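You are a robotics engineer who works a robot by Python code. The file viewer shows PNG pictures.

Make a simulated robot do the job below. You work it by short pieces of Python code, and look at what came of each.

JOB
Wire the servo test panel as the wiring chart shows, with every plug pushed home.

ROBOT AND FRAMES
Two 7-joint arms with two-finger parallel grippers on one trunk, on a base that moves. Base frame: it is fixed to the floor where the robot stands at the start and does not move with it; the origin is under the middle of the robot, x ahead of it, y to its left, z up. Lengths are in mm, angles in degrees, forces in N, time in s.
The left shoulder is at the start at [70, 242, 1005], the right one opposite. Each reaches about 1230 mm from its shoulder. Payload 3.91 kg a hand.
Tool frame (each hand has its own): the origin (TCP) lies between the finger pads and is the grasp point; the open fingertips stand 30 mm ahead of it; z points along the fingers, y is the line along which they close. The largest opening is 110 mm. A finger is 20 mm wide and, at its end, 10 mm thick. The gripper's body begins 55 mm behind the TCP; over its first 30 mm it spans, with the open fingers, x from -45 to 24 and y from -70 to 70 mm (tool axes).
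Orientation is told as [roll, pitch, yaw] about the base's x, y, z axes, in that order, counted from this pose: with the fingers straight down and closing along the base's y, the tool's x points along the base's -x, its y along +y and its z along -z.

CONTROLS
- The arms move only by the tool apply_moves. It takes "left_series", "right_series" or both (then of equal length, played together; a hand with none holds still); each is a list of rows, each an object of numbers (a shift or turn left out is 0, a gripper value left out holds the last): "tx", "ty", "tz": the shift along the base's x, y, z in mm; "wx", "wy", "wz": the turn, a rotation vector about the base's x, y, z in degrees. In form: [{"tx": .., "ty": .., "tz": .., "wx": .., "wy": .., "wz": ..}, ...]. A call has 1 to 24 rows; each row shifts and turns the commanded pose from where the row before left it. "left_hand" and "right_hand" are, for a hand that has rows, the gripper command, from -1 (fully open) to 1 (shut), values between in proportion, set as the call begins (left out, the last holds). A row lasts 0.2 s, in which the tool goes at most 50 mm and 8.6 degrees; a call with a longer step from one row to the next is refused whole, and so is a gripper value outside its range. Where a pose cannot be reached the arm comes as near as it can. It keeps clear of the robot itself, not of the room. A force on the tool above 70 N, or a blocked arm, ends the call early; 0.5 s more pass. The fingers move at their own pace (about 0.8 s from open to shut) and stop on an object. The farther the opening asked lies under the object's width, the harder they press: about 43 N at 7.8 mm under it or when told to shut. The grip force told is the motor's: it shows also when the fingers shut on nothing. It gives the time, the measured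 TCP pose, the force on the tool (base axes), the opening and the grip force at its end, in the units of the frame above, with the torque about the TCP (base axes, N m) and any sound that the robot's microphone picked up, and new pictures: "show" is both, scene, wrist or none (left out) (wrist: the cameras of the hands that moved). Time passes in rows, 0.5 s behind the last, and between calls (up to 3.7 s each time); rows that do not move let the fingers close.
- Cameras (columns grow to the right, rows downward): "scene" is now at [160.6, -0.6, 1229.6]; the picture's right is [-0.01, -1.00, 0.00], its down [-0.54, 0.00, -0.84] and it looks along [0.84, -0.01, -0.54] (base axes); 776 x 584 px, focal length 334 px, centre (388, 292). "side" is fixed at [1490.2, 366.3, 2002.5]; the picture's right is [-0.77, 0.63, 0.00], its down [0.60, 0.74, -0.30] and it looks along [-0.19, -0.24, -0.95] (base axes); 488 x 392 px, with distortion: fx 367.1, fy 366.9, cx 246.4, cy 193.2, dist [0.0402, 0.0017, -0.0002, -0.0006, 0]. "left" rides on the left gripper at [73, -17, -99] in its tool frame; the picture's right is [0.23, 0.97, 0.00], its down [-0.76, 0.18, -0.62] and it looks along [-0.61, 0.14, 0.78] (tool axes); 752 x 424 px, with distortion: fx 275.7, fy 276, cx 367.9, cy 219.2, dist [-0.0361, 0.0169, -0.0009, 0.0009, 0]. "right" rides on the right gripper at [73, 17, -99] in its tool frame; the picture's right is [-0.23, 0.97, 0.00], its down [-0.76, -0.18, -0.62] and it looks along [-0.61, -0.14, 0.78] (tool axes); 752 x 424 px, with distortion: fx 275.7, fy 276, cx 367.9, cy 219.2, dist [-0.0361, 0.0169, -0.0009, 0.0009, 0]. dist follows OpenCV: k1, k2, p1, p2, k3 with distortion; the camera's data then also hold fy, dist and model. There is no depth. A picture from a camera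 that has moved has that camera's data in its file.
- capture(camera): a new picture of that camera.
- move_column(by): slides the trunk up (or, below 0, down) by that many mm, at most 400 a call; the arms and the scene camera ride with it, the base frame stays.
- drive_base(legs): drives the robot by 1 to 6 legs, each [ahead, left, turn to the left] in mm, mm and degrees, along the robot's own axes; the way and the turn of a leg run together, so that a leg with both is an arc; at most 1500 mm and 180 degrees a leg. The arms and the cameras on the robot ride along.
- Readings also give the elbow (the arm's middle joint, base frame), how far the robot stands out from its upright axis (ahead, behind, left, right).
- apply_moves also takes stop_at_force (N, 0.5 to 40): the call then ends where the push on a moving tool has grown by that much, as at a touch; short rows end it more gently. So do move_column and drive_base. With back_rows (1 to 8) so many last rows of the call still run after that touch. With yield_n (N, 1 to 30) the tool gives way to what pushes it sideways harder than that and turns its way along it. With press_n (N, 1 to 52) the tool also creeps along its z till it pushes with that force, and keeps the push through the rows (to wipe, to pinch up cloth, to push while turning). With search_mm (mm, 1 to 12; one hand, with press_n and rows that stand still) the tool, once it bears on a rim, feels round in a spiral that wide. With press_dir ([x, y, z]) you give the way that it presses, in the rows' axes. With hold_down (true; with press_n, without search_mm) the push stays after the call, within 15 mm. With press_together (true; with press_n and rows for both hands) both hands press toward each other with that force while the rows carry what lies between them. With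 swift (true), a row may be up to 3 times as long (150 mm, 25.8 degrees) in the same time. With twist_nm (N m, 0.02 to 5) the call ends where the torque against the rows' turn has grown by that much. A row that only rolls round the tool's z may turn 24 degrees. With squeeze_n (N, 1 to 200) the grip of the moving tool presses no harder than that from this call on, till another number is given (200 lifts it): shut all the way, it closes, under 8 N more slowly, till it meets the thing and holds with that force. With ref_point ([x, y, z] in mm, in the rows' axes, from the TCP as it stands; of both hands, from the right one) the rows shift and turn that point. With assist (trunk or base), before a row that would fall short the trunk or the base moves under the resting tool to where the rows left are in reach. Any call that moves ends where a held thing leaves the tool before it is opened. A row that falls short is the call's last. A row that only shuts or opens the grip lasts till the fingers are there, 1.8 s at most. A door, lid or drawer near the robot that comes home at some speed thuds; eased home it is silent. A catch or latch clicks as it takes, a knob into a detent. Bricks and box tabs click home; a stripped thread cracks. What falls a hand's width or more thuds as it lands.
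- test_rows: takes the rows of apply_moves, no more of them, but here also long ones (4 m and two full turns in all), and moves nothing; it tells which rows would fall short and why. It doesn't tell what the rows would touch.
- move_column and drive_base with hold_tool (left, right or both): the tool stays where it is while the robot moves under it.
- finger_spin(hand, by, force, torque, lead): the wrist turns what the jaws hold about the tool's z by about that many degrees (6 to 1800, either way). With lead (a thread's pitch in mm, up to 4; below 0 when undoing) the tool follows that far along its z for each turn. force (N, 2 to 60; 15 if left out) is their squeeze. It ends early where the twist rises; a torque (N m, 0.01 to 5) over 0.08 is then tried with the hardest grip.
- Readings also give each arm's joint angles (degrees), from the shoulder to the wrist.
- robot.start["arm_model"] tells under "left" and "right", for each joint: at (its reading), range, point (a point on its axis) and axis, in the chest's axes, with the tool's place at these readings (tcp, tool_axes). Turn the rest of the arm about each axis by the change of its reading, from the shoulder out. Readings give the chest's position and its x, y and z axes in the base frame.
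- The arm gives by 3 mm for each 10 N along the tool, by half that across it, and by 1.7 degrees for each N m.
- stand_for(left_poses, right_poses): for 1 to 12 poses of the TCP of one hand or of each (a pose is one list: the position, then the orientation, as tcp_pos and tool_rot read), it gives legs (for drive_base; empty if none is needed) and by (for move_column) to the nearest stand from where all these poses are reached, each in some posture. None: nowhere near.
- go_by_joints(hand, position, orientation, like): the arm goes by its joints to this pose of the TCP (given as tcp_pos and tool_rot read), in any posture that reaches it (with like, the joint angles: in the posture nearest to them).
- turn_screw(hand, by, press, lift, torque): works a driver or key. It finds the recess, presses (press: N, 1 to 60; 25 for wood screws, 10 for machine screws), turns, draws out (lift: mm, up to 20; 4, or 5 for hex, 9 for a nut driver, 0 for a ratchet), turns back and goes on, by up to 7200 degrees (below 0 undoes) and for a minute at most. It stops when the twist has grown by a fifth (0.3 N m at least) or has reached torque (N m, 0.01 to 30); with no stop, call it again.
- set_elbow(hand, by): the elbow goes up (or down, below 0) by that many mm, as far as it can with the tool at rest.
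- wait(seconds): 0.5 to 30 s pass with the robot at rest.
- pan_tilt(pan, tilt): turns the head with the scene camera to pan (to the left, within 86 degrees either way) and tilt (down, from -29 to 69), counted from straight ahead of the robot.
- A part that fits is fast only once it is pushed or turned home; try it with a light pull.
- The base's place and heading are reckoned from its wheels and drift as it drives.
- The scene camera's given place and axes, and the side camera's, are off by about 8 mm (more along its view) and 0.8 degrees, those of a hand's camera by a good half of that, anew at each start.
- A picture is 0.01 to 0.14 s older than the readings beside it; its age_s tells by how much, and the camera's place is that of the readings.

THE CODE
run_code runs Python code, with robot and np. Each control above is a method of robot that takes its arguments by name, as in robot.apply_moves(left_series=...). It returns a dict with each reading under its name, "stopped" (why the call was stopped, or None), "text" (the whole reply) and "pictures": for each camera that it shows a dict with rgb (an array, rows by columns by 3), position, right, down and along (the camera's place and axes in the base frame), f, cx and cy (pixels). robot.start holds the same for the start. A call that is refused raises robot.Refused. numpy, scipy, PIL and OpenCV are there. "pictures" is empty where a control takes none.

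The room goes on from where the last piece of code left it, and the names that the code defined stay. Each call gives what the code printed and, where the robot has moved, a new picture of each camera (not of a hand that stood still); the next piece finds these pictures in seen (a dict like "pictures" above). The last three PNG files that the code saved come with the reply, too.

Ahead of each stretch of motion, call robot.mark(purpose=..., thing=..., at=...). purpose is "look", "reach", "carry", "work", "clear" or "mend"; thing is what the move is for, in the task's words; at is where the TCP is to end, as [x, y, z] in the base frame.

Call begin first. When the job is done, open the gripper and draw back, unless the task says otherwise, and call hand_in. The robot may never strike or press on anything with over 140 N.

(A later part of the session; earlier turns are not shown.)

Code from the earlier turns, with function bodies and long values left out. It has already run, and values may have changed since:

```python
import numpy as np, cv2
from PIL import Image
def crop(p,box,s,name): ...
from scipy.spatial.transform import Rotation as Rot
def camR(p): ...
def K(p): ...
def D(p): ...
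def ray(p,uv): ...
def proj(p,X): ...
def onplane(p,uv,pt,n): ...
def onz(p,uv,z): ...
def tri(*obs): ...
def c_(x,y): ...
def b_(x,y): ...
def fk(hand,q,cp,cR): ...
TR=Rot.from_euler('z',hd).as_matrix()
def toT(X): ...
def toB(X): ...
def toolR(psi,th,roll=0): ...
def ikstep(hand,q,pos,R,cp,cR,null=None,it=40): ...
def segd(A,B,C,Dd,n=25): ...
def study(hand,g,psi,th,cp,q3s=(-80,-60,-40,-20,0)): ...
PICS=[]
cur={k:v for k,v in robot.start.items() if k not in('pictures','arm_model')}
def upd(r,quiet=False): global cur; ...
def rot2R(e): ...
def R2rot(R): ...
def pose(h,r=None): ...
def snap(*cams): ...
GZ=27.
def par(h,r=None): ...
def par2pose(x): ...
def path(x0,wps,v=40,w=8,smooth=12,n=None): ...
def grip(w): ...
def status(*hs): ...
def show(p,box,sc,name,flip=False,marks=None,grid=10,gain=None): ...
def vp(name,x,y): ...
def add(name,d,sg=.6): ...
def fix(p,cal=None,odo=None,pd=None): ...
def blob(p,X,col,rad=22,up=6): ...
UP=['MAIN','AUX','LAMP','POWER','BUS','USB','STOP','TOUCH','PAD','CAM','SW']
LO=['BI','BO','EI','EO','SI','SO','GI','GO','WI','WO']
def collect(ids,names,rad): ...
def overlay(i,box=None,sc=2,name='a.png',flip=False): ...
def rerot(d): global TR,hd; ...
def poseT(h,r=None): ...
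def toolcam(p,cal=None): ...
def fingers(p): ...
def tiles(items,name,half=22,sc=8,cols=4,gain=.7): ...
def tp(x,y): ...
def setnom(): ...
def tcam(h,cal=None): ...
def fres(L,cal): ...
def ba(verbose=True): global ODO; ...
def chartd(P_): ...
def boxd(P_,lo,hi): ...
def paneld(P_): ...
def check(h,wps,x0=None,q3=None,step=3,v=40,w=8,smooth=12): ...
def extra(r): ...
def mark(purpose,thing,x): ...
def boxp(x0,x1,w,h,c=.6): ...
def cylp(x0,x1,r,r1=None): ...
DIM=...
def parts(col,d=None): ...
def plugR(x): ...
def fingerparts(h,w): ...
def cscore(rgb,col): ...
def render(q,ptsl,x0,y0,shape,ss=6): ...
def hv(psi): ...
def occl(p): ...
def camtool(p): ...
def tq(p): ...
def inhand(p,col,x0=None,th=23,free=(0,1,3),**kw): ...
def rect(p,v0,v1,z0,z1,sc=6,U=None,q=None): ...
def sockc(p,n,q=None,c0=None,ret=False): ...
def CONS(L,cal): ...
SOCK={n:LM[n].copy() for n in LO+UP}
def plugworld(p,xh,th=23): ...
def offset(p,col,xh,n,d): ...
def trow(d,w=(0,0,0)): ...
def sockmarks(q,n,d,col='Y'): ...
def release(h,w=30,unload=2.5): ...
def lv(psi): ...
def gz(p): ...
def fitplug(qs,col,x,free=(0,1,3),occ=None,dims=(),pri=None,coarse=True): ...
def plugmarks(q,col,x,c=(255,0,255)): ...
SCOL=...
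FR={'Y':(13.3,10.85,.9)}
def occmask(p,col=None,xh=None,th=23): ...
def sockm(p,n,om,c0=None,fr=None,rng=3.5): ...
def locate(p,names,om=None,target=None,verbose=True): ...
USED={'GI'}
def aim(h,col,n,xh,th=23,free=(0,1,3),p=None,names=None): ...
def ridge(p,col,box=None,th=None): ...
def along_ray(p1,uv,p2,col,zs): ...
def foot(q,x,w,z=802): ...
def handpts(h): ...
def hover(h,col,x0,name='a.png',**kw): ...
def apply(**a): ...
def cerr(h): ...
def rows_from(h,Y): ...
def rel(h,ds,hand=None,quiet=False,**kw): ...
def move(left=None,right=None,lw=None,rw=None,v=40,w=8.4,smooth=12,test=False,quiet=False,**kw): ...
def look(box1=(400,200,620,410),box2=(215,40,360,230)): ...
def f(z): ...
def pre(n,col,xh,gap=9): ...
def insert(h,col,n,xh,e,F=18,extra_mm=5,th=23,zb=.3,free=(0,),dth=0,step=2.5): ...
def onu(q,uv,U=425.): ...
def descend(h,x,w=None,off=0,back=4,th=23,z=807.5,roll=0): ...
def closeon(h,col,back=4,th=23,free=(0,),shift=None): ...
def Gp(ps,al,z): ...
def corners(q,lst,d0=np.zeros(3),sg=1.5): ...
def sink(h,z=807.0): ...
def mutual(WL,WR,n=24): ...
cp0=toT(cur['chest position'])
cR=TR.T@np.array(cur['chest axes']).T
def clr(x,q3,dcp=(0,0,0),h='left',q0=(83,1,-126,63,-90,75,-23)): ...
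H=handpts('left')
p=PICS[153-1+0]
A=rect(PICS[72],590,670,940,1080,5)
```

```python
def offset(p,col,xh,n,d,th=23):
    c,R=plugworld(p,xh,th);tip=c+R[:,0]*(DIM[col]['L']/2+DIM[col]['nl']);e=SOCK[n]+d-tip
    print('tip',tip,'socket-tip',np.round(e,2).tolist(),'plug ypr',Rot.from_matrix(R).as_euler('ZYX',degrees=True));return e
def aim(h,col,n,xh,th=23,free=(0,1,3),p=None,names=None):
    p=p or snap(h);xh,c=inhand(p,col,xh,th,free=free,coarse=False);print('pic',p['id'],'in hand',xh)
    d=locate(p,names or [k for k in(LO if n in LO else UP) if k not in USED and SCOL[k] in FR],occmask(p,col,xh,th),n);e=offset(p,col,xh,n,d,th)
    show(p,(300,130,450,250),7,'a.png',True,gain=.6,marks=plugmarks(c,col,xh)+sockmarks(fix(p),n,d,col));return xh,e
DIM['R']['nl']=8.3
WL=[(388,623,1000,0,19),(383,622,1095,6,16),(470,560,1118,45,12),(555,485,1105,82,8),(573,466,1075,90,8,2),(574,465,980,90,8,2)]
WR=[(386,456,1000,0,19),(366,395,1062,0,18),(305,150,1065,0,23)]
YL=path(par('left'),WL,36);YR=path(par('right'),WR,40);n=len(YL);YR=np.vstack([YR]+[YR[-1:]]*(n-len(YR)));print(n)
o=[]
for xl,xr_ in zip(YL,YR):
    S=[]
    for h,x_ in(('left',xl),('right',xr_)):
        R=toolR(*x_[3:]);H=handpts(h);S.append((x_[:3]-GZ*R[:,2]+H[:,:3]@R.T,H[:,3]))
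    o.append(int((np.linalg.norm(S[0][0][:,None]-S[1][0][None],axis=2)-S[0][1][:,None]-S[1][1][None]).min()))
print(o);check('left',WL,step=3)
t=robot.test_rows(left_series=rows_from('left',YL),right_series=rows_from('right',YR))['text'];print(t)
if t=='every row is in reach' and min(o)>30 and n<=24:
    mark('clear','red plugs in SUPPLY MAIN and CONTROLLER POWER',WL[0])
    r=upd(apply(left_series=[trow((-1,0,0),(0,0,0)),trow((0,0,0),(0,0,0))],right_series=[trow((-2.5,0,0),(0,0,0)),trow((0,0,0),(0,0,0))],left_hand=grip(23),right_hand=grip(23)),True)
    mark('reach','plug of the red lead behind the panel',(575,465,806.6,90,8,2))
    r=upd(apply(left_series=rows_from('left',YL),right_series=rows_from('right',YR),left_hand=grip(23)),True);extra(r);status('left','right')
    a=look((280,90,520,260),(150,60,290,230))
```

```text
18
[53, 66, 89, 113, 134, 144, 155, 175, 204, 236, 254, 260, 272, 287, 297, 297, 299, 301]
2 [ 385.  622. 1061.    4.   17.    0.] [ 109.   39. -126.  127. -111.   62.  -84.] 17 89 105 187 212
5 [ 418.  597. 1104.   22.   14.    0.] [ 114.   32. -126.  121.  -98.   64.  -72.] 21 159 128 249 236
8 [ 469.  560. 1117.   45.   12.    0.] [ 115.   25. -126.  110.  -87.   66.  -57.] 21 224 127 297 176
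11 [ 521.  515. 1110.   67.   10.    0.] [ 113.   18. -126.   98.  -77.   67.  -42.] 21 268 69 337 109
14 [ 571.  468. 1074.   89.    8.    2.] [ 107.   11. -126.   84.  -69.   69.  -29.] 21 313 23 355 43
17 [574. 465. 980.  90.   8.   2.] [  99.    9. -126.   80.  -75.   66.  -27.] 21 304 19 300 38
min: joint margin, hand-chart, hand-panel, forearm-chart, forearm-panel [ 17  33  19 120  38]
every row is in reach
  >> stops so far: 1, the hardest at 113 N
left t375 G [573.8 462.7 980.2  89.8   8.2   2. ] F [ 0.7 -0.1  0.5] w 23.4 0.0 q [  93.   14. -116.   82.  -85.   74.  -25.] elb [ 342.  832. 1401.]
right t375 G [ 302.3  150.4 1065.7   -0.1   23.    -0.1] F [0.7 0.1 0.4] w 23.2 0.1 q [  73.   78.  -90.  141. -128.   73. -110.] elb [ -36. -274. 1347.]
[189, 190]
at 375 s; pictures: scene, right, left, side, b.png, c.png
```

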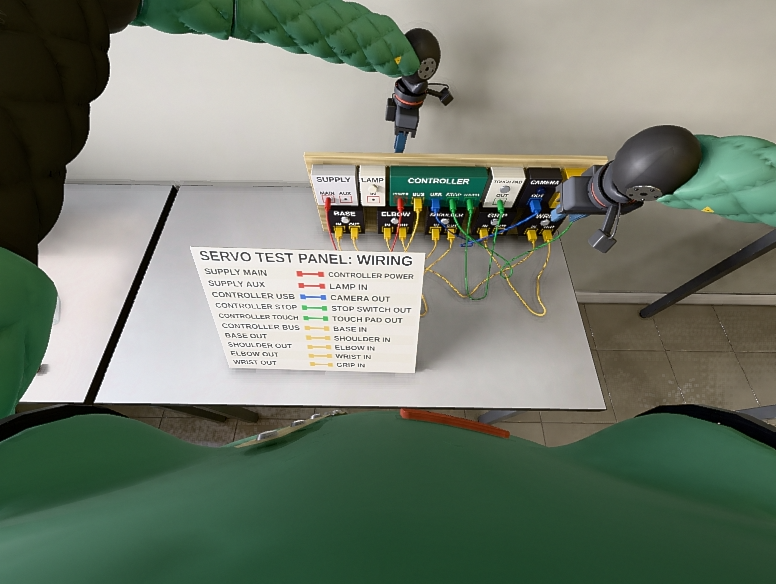

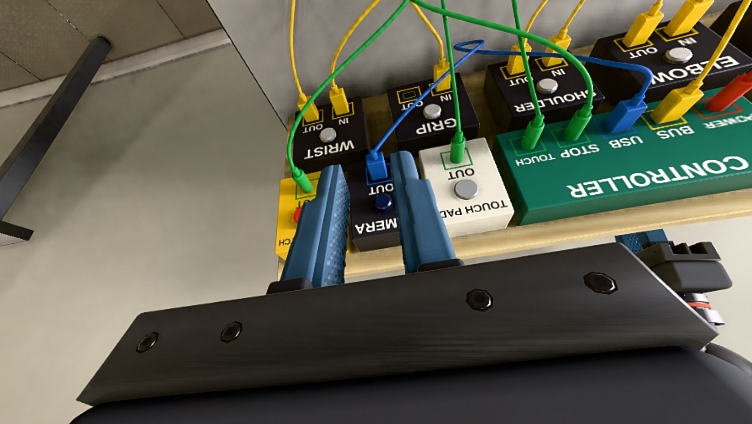

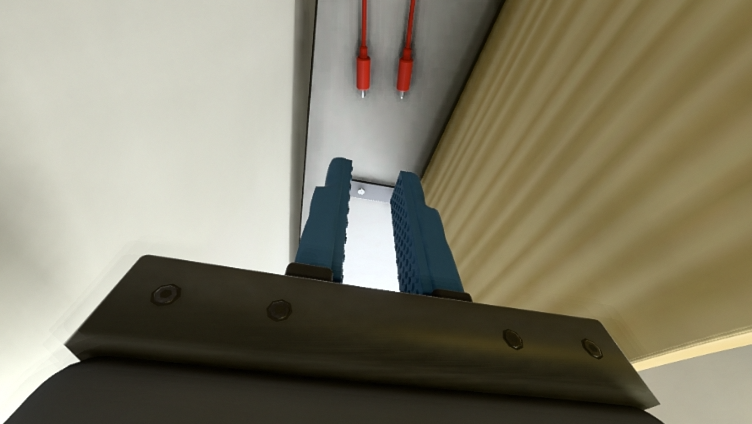

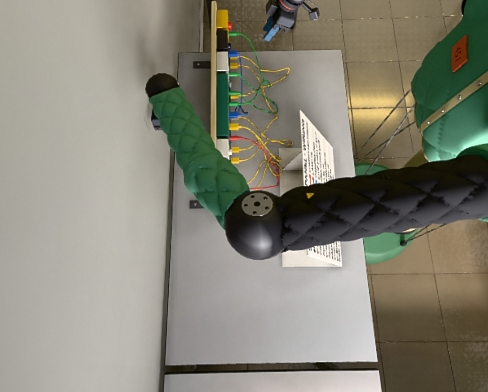

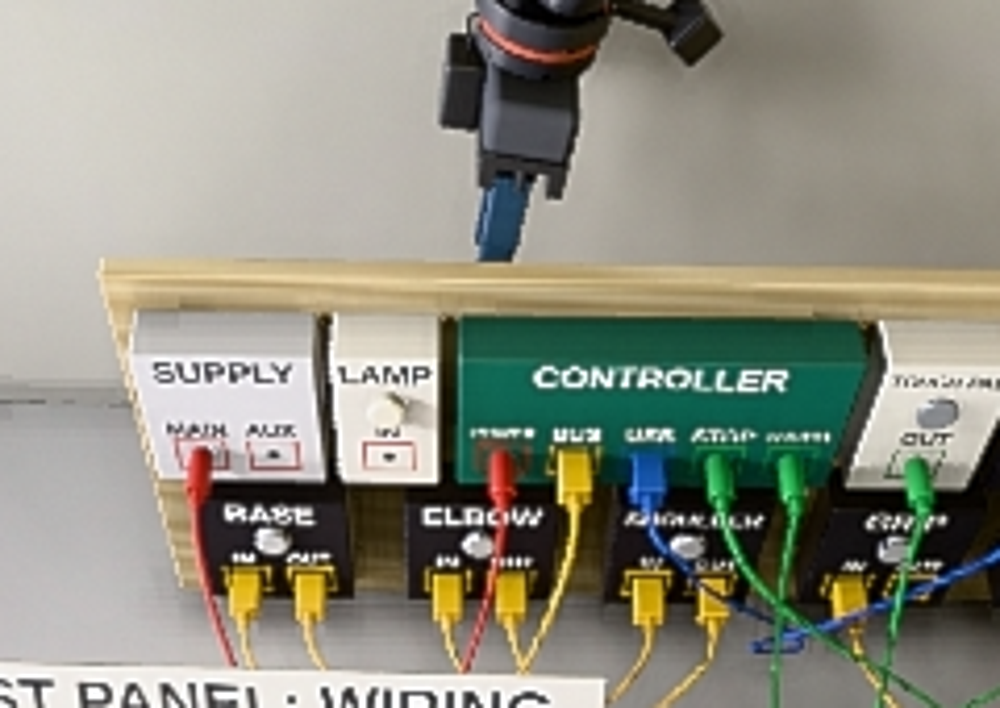

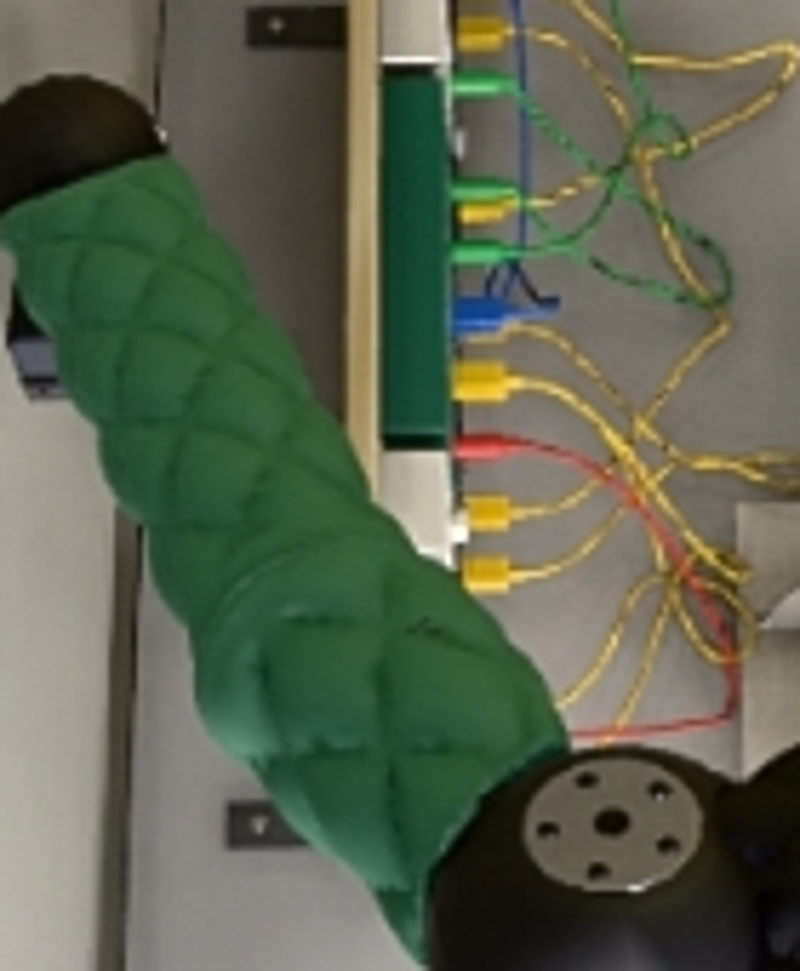

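```python
ps=snap('left','scene','side');status('left');print(cur['left_joints'] if 'left_joints' in cur else [k for k in cur])
Image.fromarray(ps[0]['rgb']).resize((1504,848),Image.BICUBIC).rotate(180).save('a.png')
Image.fromarray(ps[1]['rgb']).resize((1552,1168),Image.BICUBIC).save('b.png')
Image.fromarray(ps[2]['rgb']).resize((1464,1176),Image.BICUBIC).save('c.png')
```

```text
left t375 G [573.8 462.7 980.2  89.8   8.2   2. ] F [ 0.7 -0.1  0.5] w 23.4 0.0 q [  93.   14. -116.   82.  -85.   74.  -25.] elb [ 342.  832. 1401.]
['stopped', 'text', 't', 'left_tcp_pos', 'left_tool_rot', 'left_ft_force', 'left_ft_torque', 'left_width', 'left_finger_force', 'left_joint angles', 'left_elbow', 'right_tcp_pos', 'right_tool_rot', 'right_ft_force', 'right_ft_torque', 'right_width', 'right_finger_force', 'right_joint angles', 'right_elbow', 'trunk travel left (down, up)', 'robot x, y, heading', 'stands out', 'chest position', 'chest axes', 'head pan, tilt', 'taken', "left joints allow a turn about the tool's z of", "right joints allow a turn about the tool's z of", 'stopped in row 14 (right hand)', 'left_mean force', 'right_mean force', 'heard', 'stops so far', 'stopped in row 5 (left hand)', 'stopped in row 11 (right hand)', 'stopped in row 3 (right hand)', 'stopped in row 9 (left hand)']
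at 375 s; pictures: a.png, b.png, c.png
```

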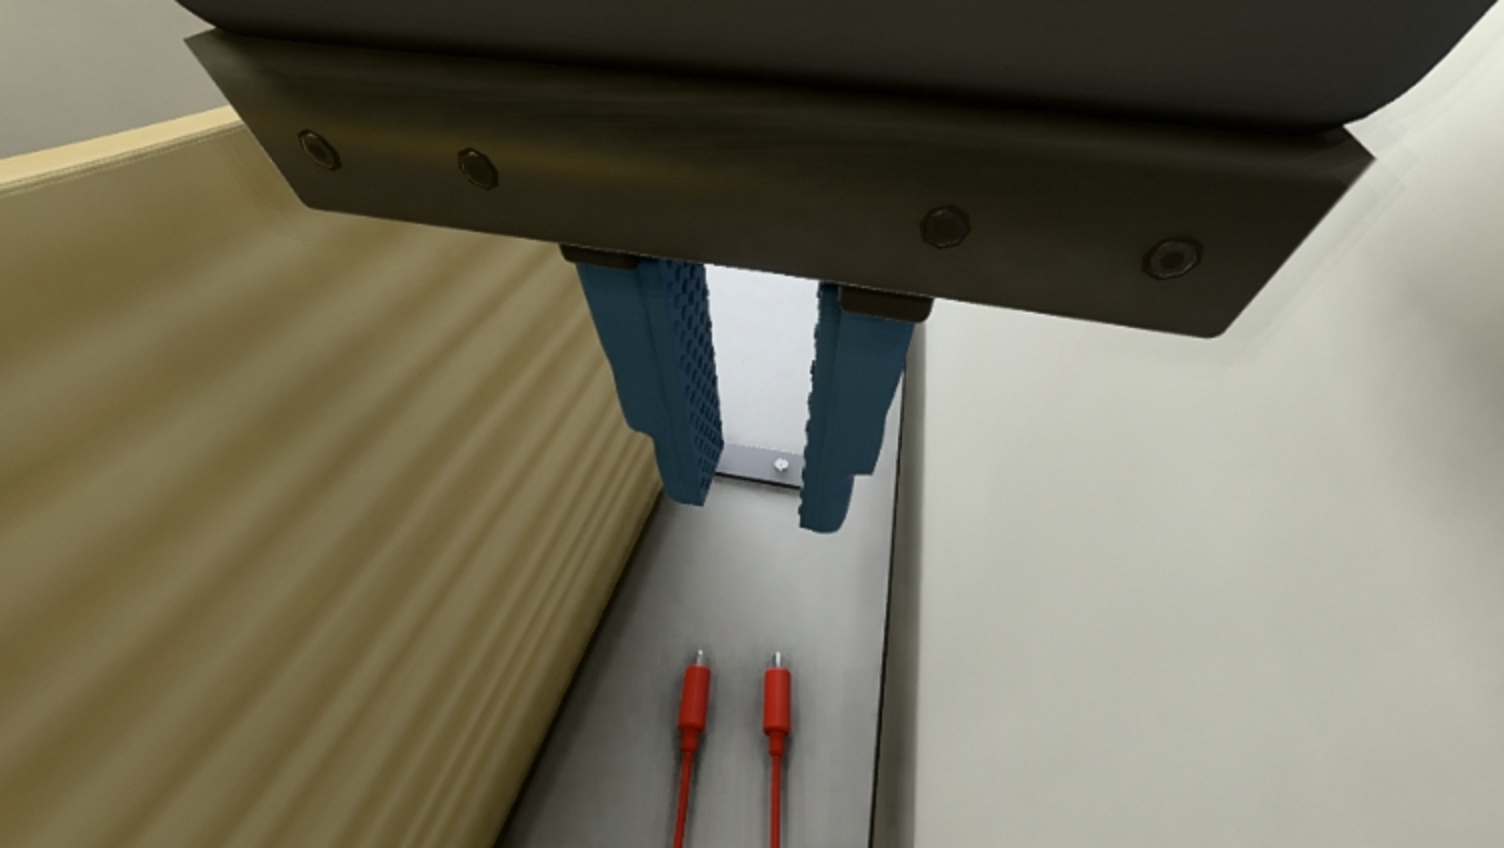

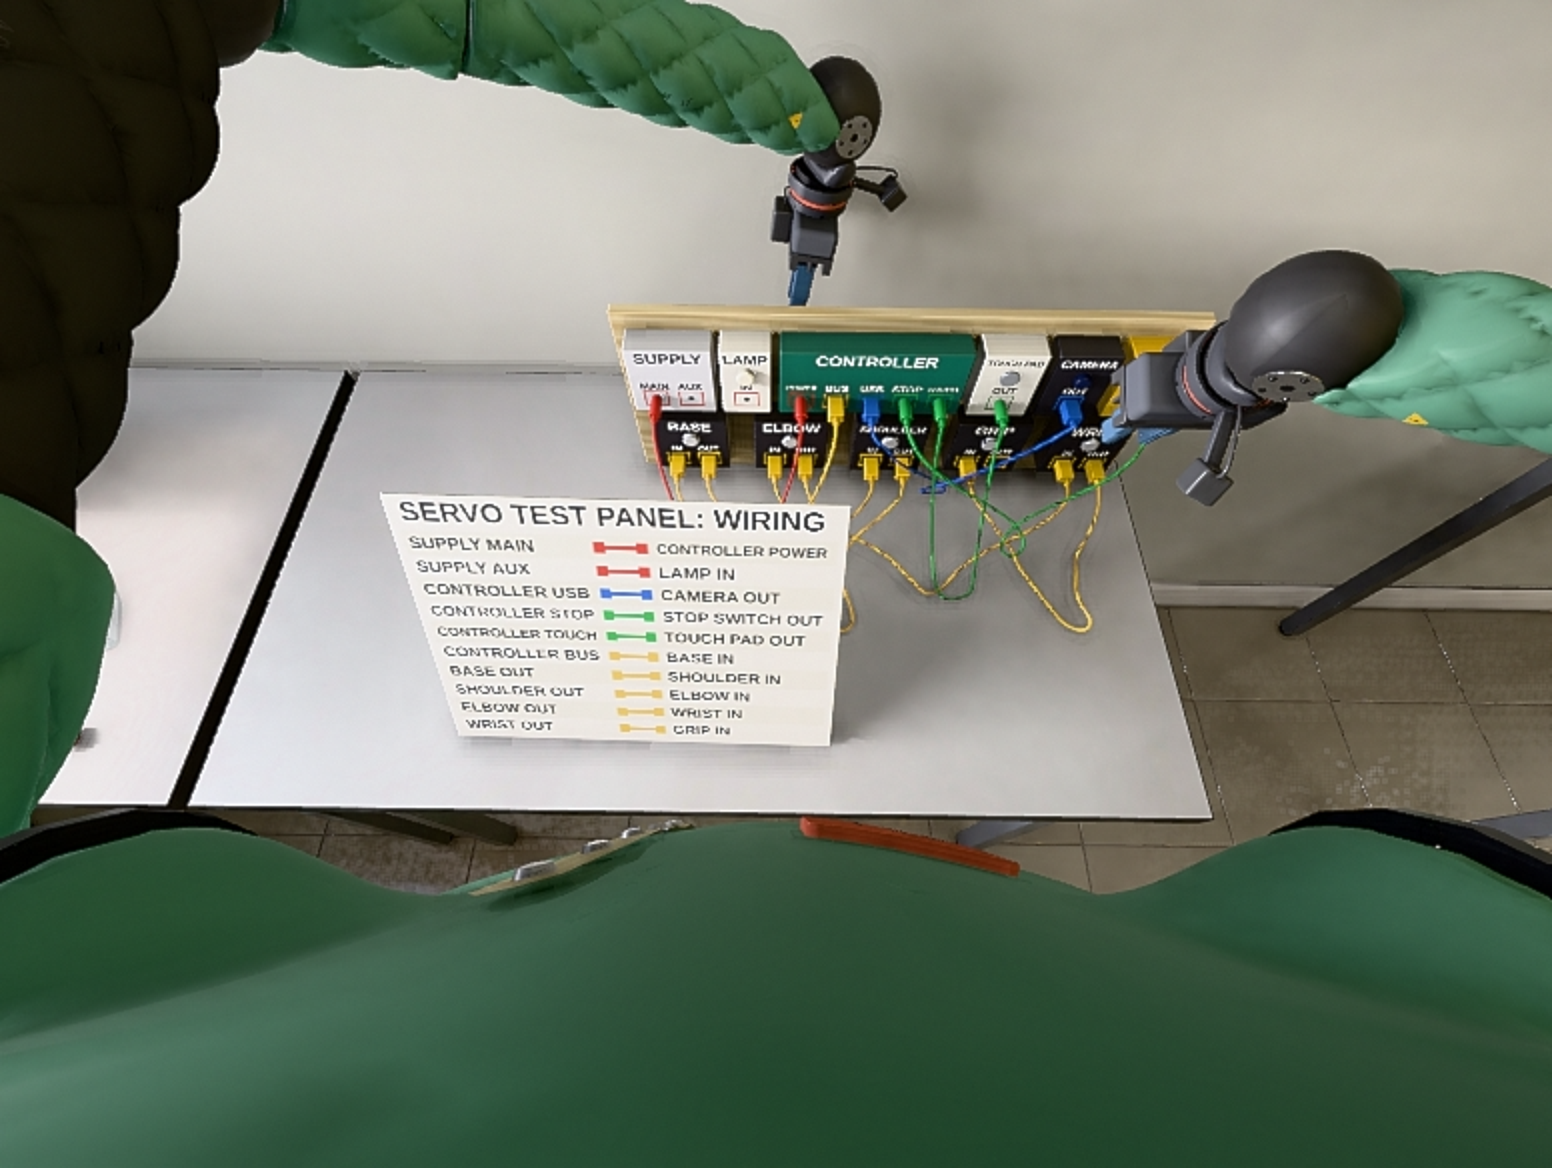

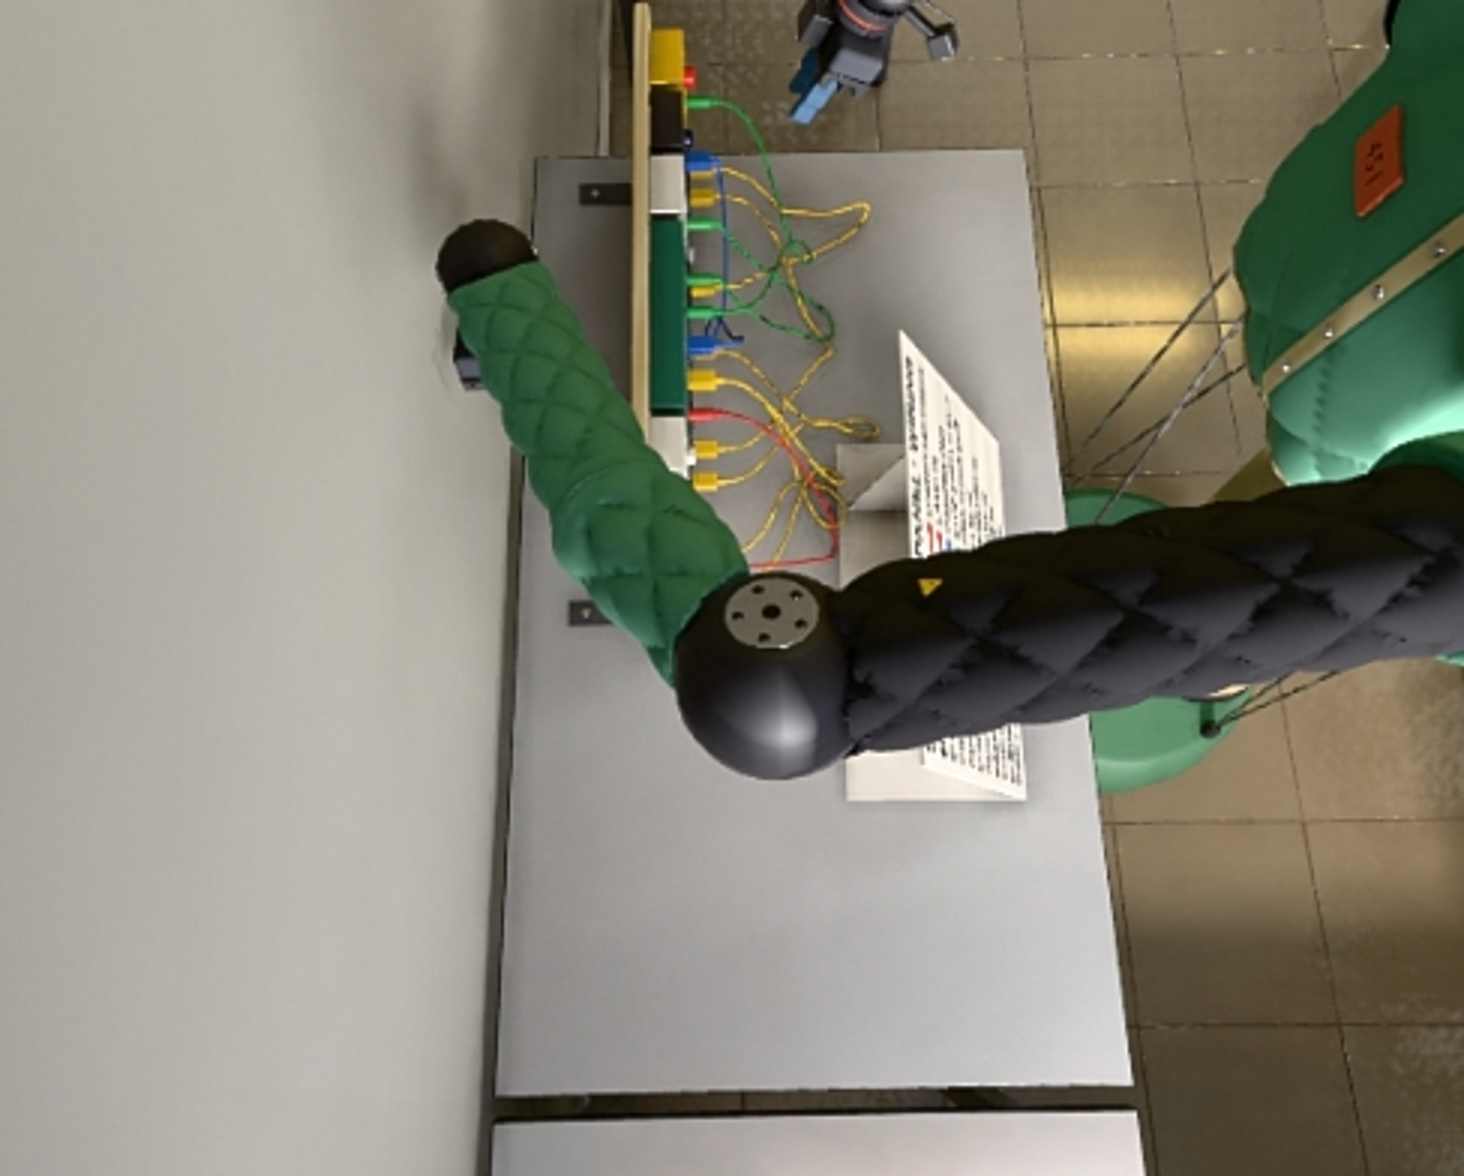

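```python
cpn=toT(cur['chest position']);print(cpn,cp0)
x=par('left');R=toolR(*x[3:]);pos=x[:3]-GZ*R[:,2];q=np.array(cur['left_joint angles'])
for k in np.arange(-116,-150,-4):
    q,e_,m=ikstep('left',q,pos,R,cpn,cR,k);t,T,p,a_=fk('left',q,cpn,cR);print(k,q.round(),m,p[3].round(),clr((575,465,806.6,90,8,2),k))
```

```text
[-242.4  481.3 1387.7] [-244.3  486.7 1378.4]
-116 [  93.   13. -116.   80.  -85.   74.  -26.] 30.99984038783333 [ 346.  825. 1397.] {'q': [80.0, 10.0, -116.0, 69.0, -92.0, 69.0, -28.0], 'm': 30, 'err': 0.0, 'fore': 0, 'wall': 13, 'board': 45, 'wr': [582.0, 435.0, 1021.0]}
-120 [  95.   12. -120.   80.  -81.   71.  -26.] 27.00015335850341 [ 348.  814. 1418.] {'q': [82.0, 9.0, -120.0, 69.0, -89.0, 66.0, -28.0], 'm': 26, 'err': 0.1, 'fore': 5, 'wall': 13, 'board': 45, 'wr': [582.0, 435.0, 1021.0]}
-124 [  97.   11. -124.   80.  -78.   68.  -27.] 23.000186330629518 [ 348.  802. 1439.] {'q': [84.0, 7.0, -124.0, 69.0, -85.0, 63.0, -28.0], 'm': 22, 'err': 0.0, 'fore': 9, 'wall': 13, 'board': 45, 'wr': [582.0, 435.0, 1021.0]}
-128 [ 100.    9. -128.   80.  -74.   65.  -28.] 19.000227092518088 [ 348.  788. 1458.] {'q': [86.0, 6.0, -128.0, 69.0, -81.0, 61.0, -29.0], 'm': 19, 'err': 0.0, 'fore': 12, 'wall': 13, 'board': 45, 'wr': [582.0, 435.0, 1021.0]}
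-132 [ 102.    7. -132.   80.  -70.   62.  -29.] 15.000278328097266 [ 347.  772. 1478.] {'q': [88.0, 4.0, -132.0, 69.0, -77.0, 58.0, -29.0], 'm': 15, 'err': 0.2, 'fore': 16, 'wall': 13, 'board': 45, 'wr': [582.0, 435.0, 1021.0]}
-136 [ 104.    5. -136.   80.  -66.   59.  -30.] 11.000343236704737 [ 344.  754. 1496.] {'q': [89.0, 3.0, -136.0, 69.0, -73.0, 55.0, -30.0], 'm': 11, 'err': 0.0, 'fore': 18, 'wall': 13, 'board': 45, 'wr': [582.0, 435.0, 1021.0]}
-140 [ 106.    3. -140.   80.  -61.   56.  -32.] 7.00042543689861 [ 341.  734. 1513.] {'q': [91.0, 1.0, -140.0, 69.0, -69.0, 53.0, -31.0], 'm': 7, 'err': 0.0, 'fore': 21, 'wall': 13, 'board': 45, 'wr': [582.0, 435.0, 1021.0]}
-144 [ 108.    0. -144.   80.  -56.   53.  -34.] 3.000528176541337 [ 337.  713. 1529.] {'q': [93.0, -1.0, -144.0, 69.0, -64.0, 50.0, -33.0], 'm': 3, 'err': 0.0, 'fore': 22, 'wall': 13, 'board': 45, 'wr': [582.0, 435.0, 1021.0]}
-148 [ 110.   -2. -148.   80.  -51.   50.  -37.] -0.9993475984489351 [ 332.  690. 1544.] {'q': [94.0, -4.0, -148.0, 69.0, -59.0, 48.0, -35.0], 'm': 0, 'err': 0.0, 'fore': 24, 'wall': 13, 'board': 45, 'wr': [582.0, 435.0, 1021.0]}
at 375 s; pictures: none, as the robot has not moved
```

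```python
mark('reach','red lead for SUPPLY AUX to LAMP IN, far plug behind the panel',(575,465,806.6,90,8,2))
r=upd(robot.set_elbow(hand='left',by=100),True);extra(r);status('left')
print(r['text'][:600])
```

```text
>> stops so far: 1, the hardest at 113 N
left t377 G [574.1 463.1 980.3  89.8   8.2   2. ] F [ 0.1 -0.4  0.5] w 23.4 0.1 q [ 105.    5. -136.   82.  -65.   58.  -29.] elb [ 338.  761. 1509.]
t: 376.6
left_tcp_pos: [1330.3, -156.5, 1007.0]
left_tool_rot: [2.0, -8.2, 50.1]
left_ft_force: [-0.2, -0.4, 0.5]
left_ft_torque: [0.01, 0.0, 0.01]
left_width: 23.4
left_finger_force: 0.1
left_joint angles: [105.4, 5.0, -136.4, 81.7, -65.4, 58.0, -29.3]
left_elbow: [1338.7, 227.3, 1509.0]
right_tcp_pos: [915.8, -214.7, 1090.3]
right_tool_rot: [-0.2, -23.0, -39.5]
right_ft_force: [0.3, 0.6, 0.0]
right_ft_torque: [0.02, -0.03, -0.03]
right_width: 23.2
right_finger_force: 0.1
right_joint angles: [72.1, 78.2, -89.2, 141.4, -127.8, 73.7, -110.3]
right_elbow: [390.4, -337.3, 1347.8]
trunk travel lef
at 377 s; pictures: scene, side
```

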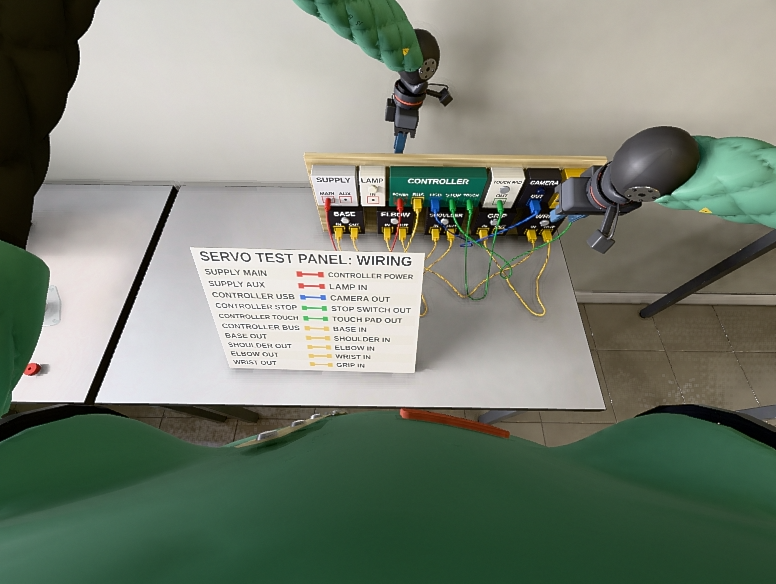

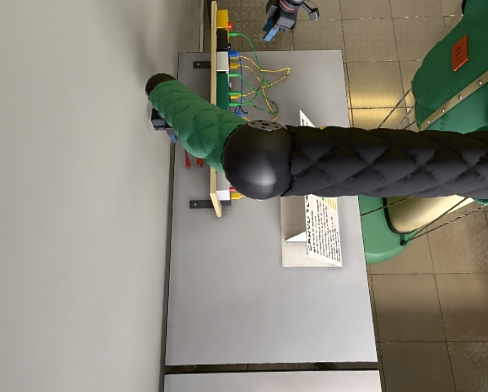

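```python
r=move(left=[(575,464,850,90,8,2)],lw=29,v=22)
print(clr((575,465,806.6,90,8,2),cur['left_joint angles'][2],dcp=toT(cur['chest position'])-cp0))
xR=hover('left','R',(579,469,100.6))
p=PICS[-1];Image.fromarray(p['rgb']).resize((1504,848),Image.BICUBIC).rotate(180).save('b.png')
```

```text
>> stops so far: 1, the hardest at 113 N
left t378 G [574.8 464.9 849.7  89.8   7.8   2.4] F [-0.4  0.3  0.8] w 29.2 0.0 q [  89.    8. -126.   74.  -82.   62.  -27.] elb [ 351.  787. 1354.]
   err [array([-0. ,  0.7, -0.2])]
{'q': [84.0, 7.0, -126.0, 69.0, -84.0, 62.0, -29.0], 'm': 20, 'err': 0.0, 'fore': 11, 'wall': 13, 'board': 45, 'wr': [582.0, 435.0, 1021.0]}
pic 194 plug [578.4 471.2 806.7 101.1   0.    0. ]
at 378 s; pictures: scene, left, side, a.png, b.png
```

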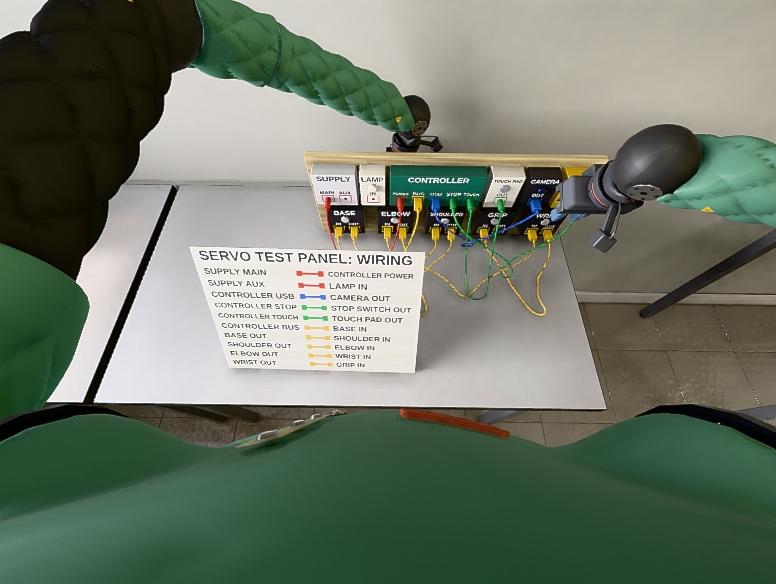

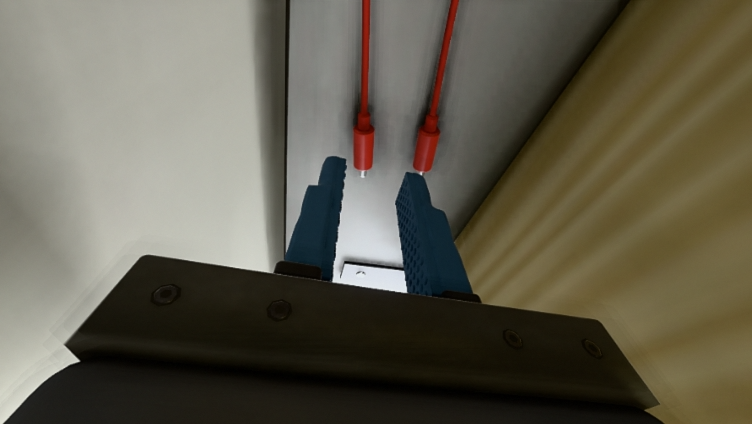

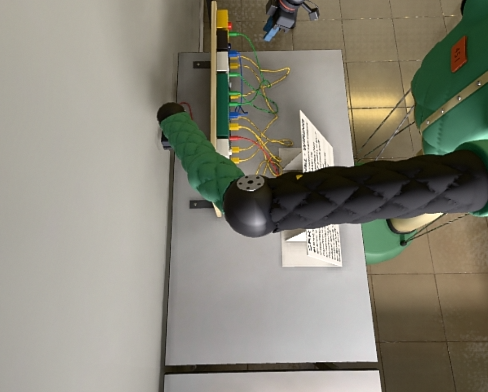

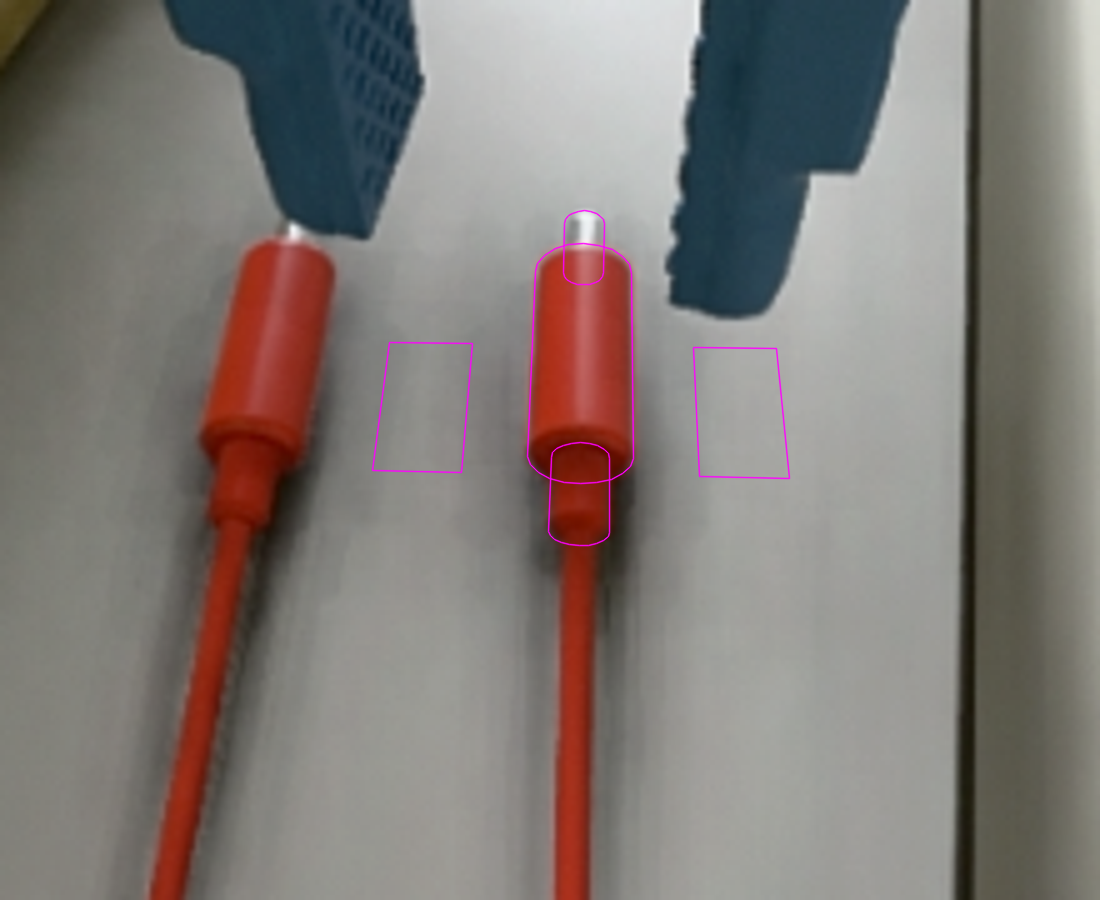

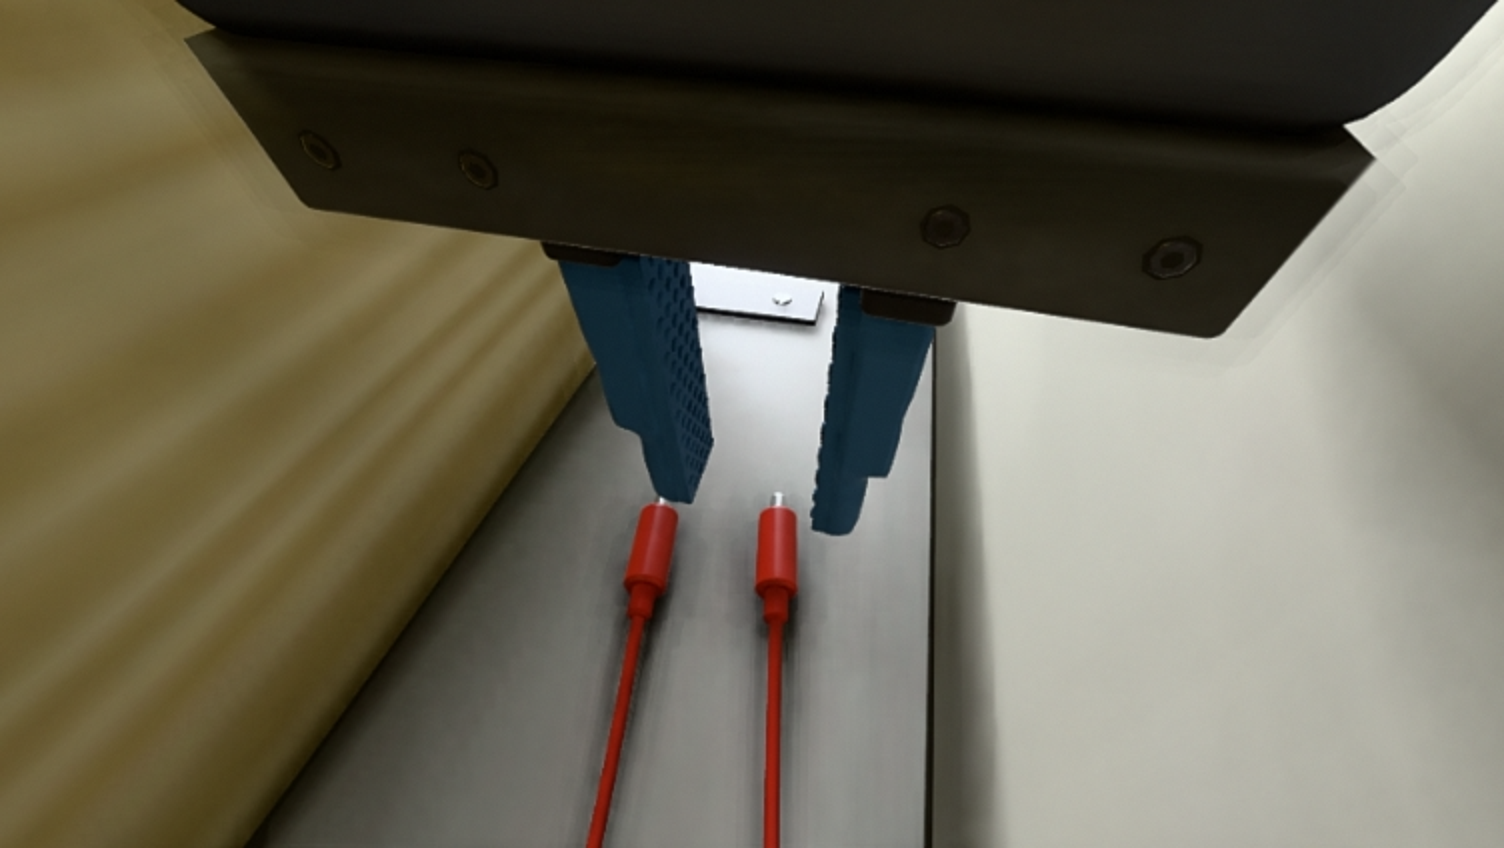

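```python
r=upd(robot.set_elbow(hand='left',by=45),True);status('left')
x=xR.copy();x[3]=90
print(clr((576,466.5,806.6,90,8,2),cur['left_joint angles'][2]+4,dcp=toT(cur['chest position'])-cp0))
ok=descend('left',x,off=2.5,back=4.5,th=8,z=806.8,roll=1.6);print(ok)
p=snap('left');show(p,(280,90,480,250),5,'a.png',True,gain=.7)
```

```text
left t379 G [573.9 466.1 846.1  90.2   7.9   2.3] F [-1.   0.2 -0.9] w 29.2 0.1 q [  94.    3. -138.   73.  -71.   54.  -29.] elb [ 353.  741. 1402.]
{'q': [87.0, 4.0, -133.0, 68.0, -77.0, 57.0, -30.0], 'm': 13, 'err': 0.2, 'fore': 18, 'wall': 12, 'board': 46, 'wr': [583.0, 436.0, 1021.0]}
  >> stops so far: 1, the hardest at 113 N
left t381 G [576.2 466.9 807.4  89.8   8.    1.4] F [0.9 0.1 0.9] w 29.2 0.2 q [  85.    8. -125.   71.  -86.   62.  -27.] elb [ 345.  783. 1315.]
True
at 381 s; pictures: scene, left, side, a.png
```

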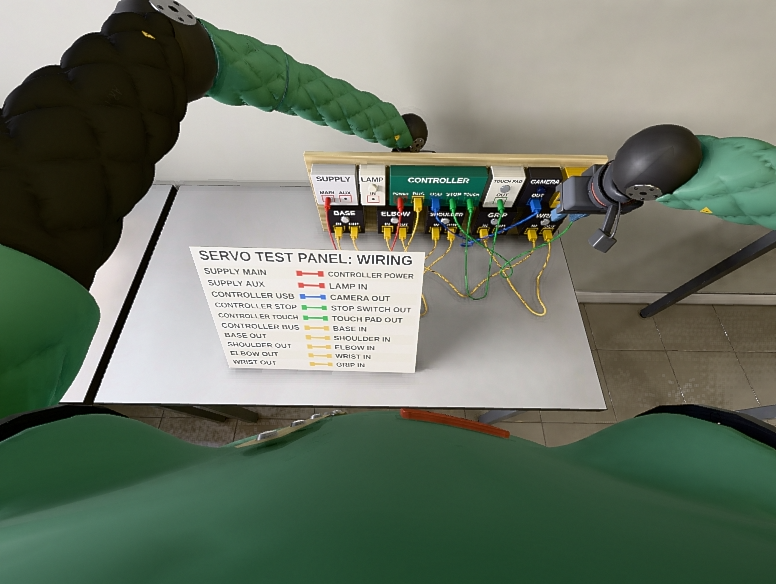

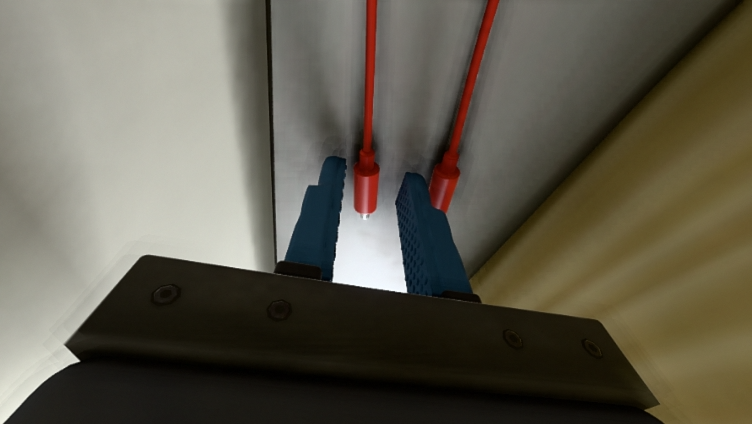

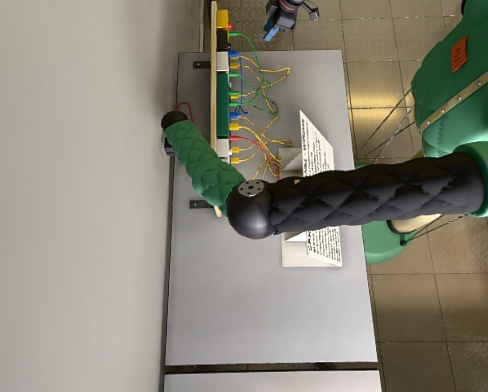

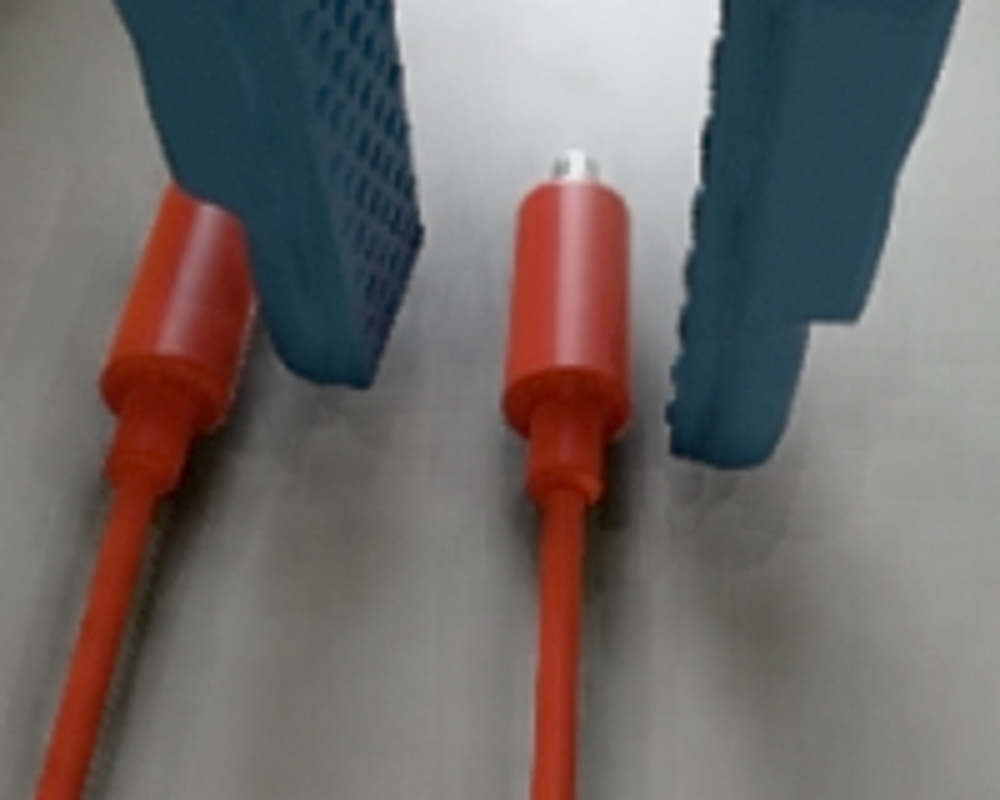

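```python
xh=closeon('left','R',back=4.5,th=8)
print(clr(par('left'),cur['left_joint angles'][2],dcp=toT(cur['chest position'])-cp0))
```

```text
>> stops so far: 1, the hardest at 113 N
left t382 G [576.3 467.  807.8  89.9   8.1   1.6] F [ 0.5  0.  -0.5] w 11.3 42.9 q [  85.    8. -125.   71.  -86.   62.  -27.] elb [ 346.  783. 1316.]
pic 196 in hand [ 3.7  0.  -0.6  0.   0.   0. ]
{'q': [84.0, 7.0, -125.0, 69.0, -85.0, 62.0, -28.0], 'm': 21, 'err': 0.0, 'fore': 11, 'wall': 12, 'board': 46, 'wr': [582.0, 436.0, 1022.0]}
at 382 s; pictures: scene, left, side, h.png
```

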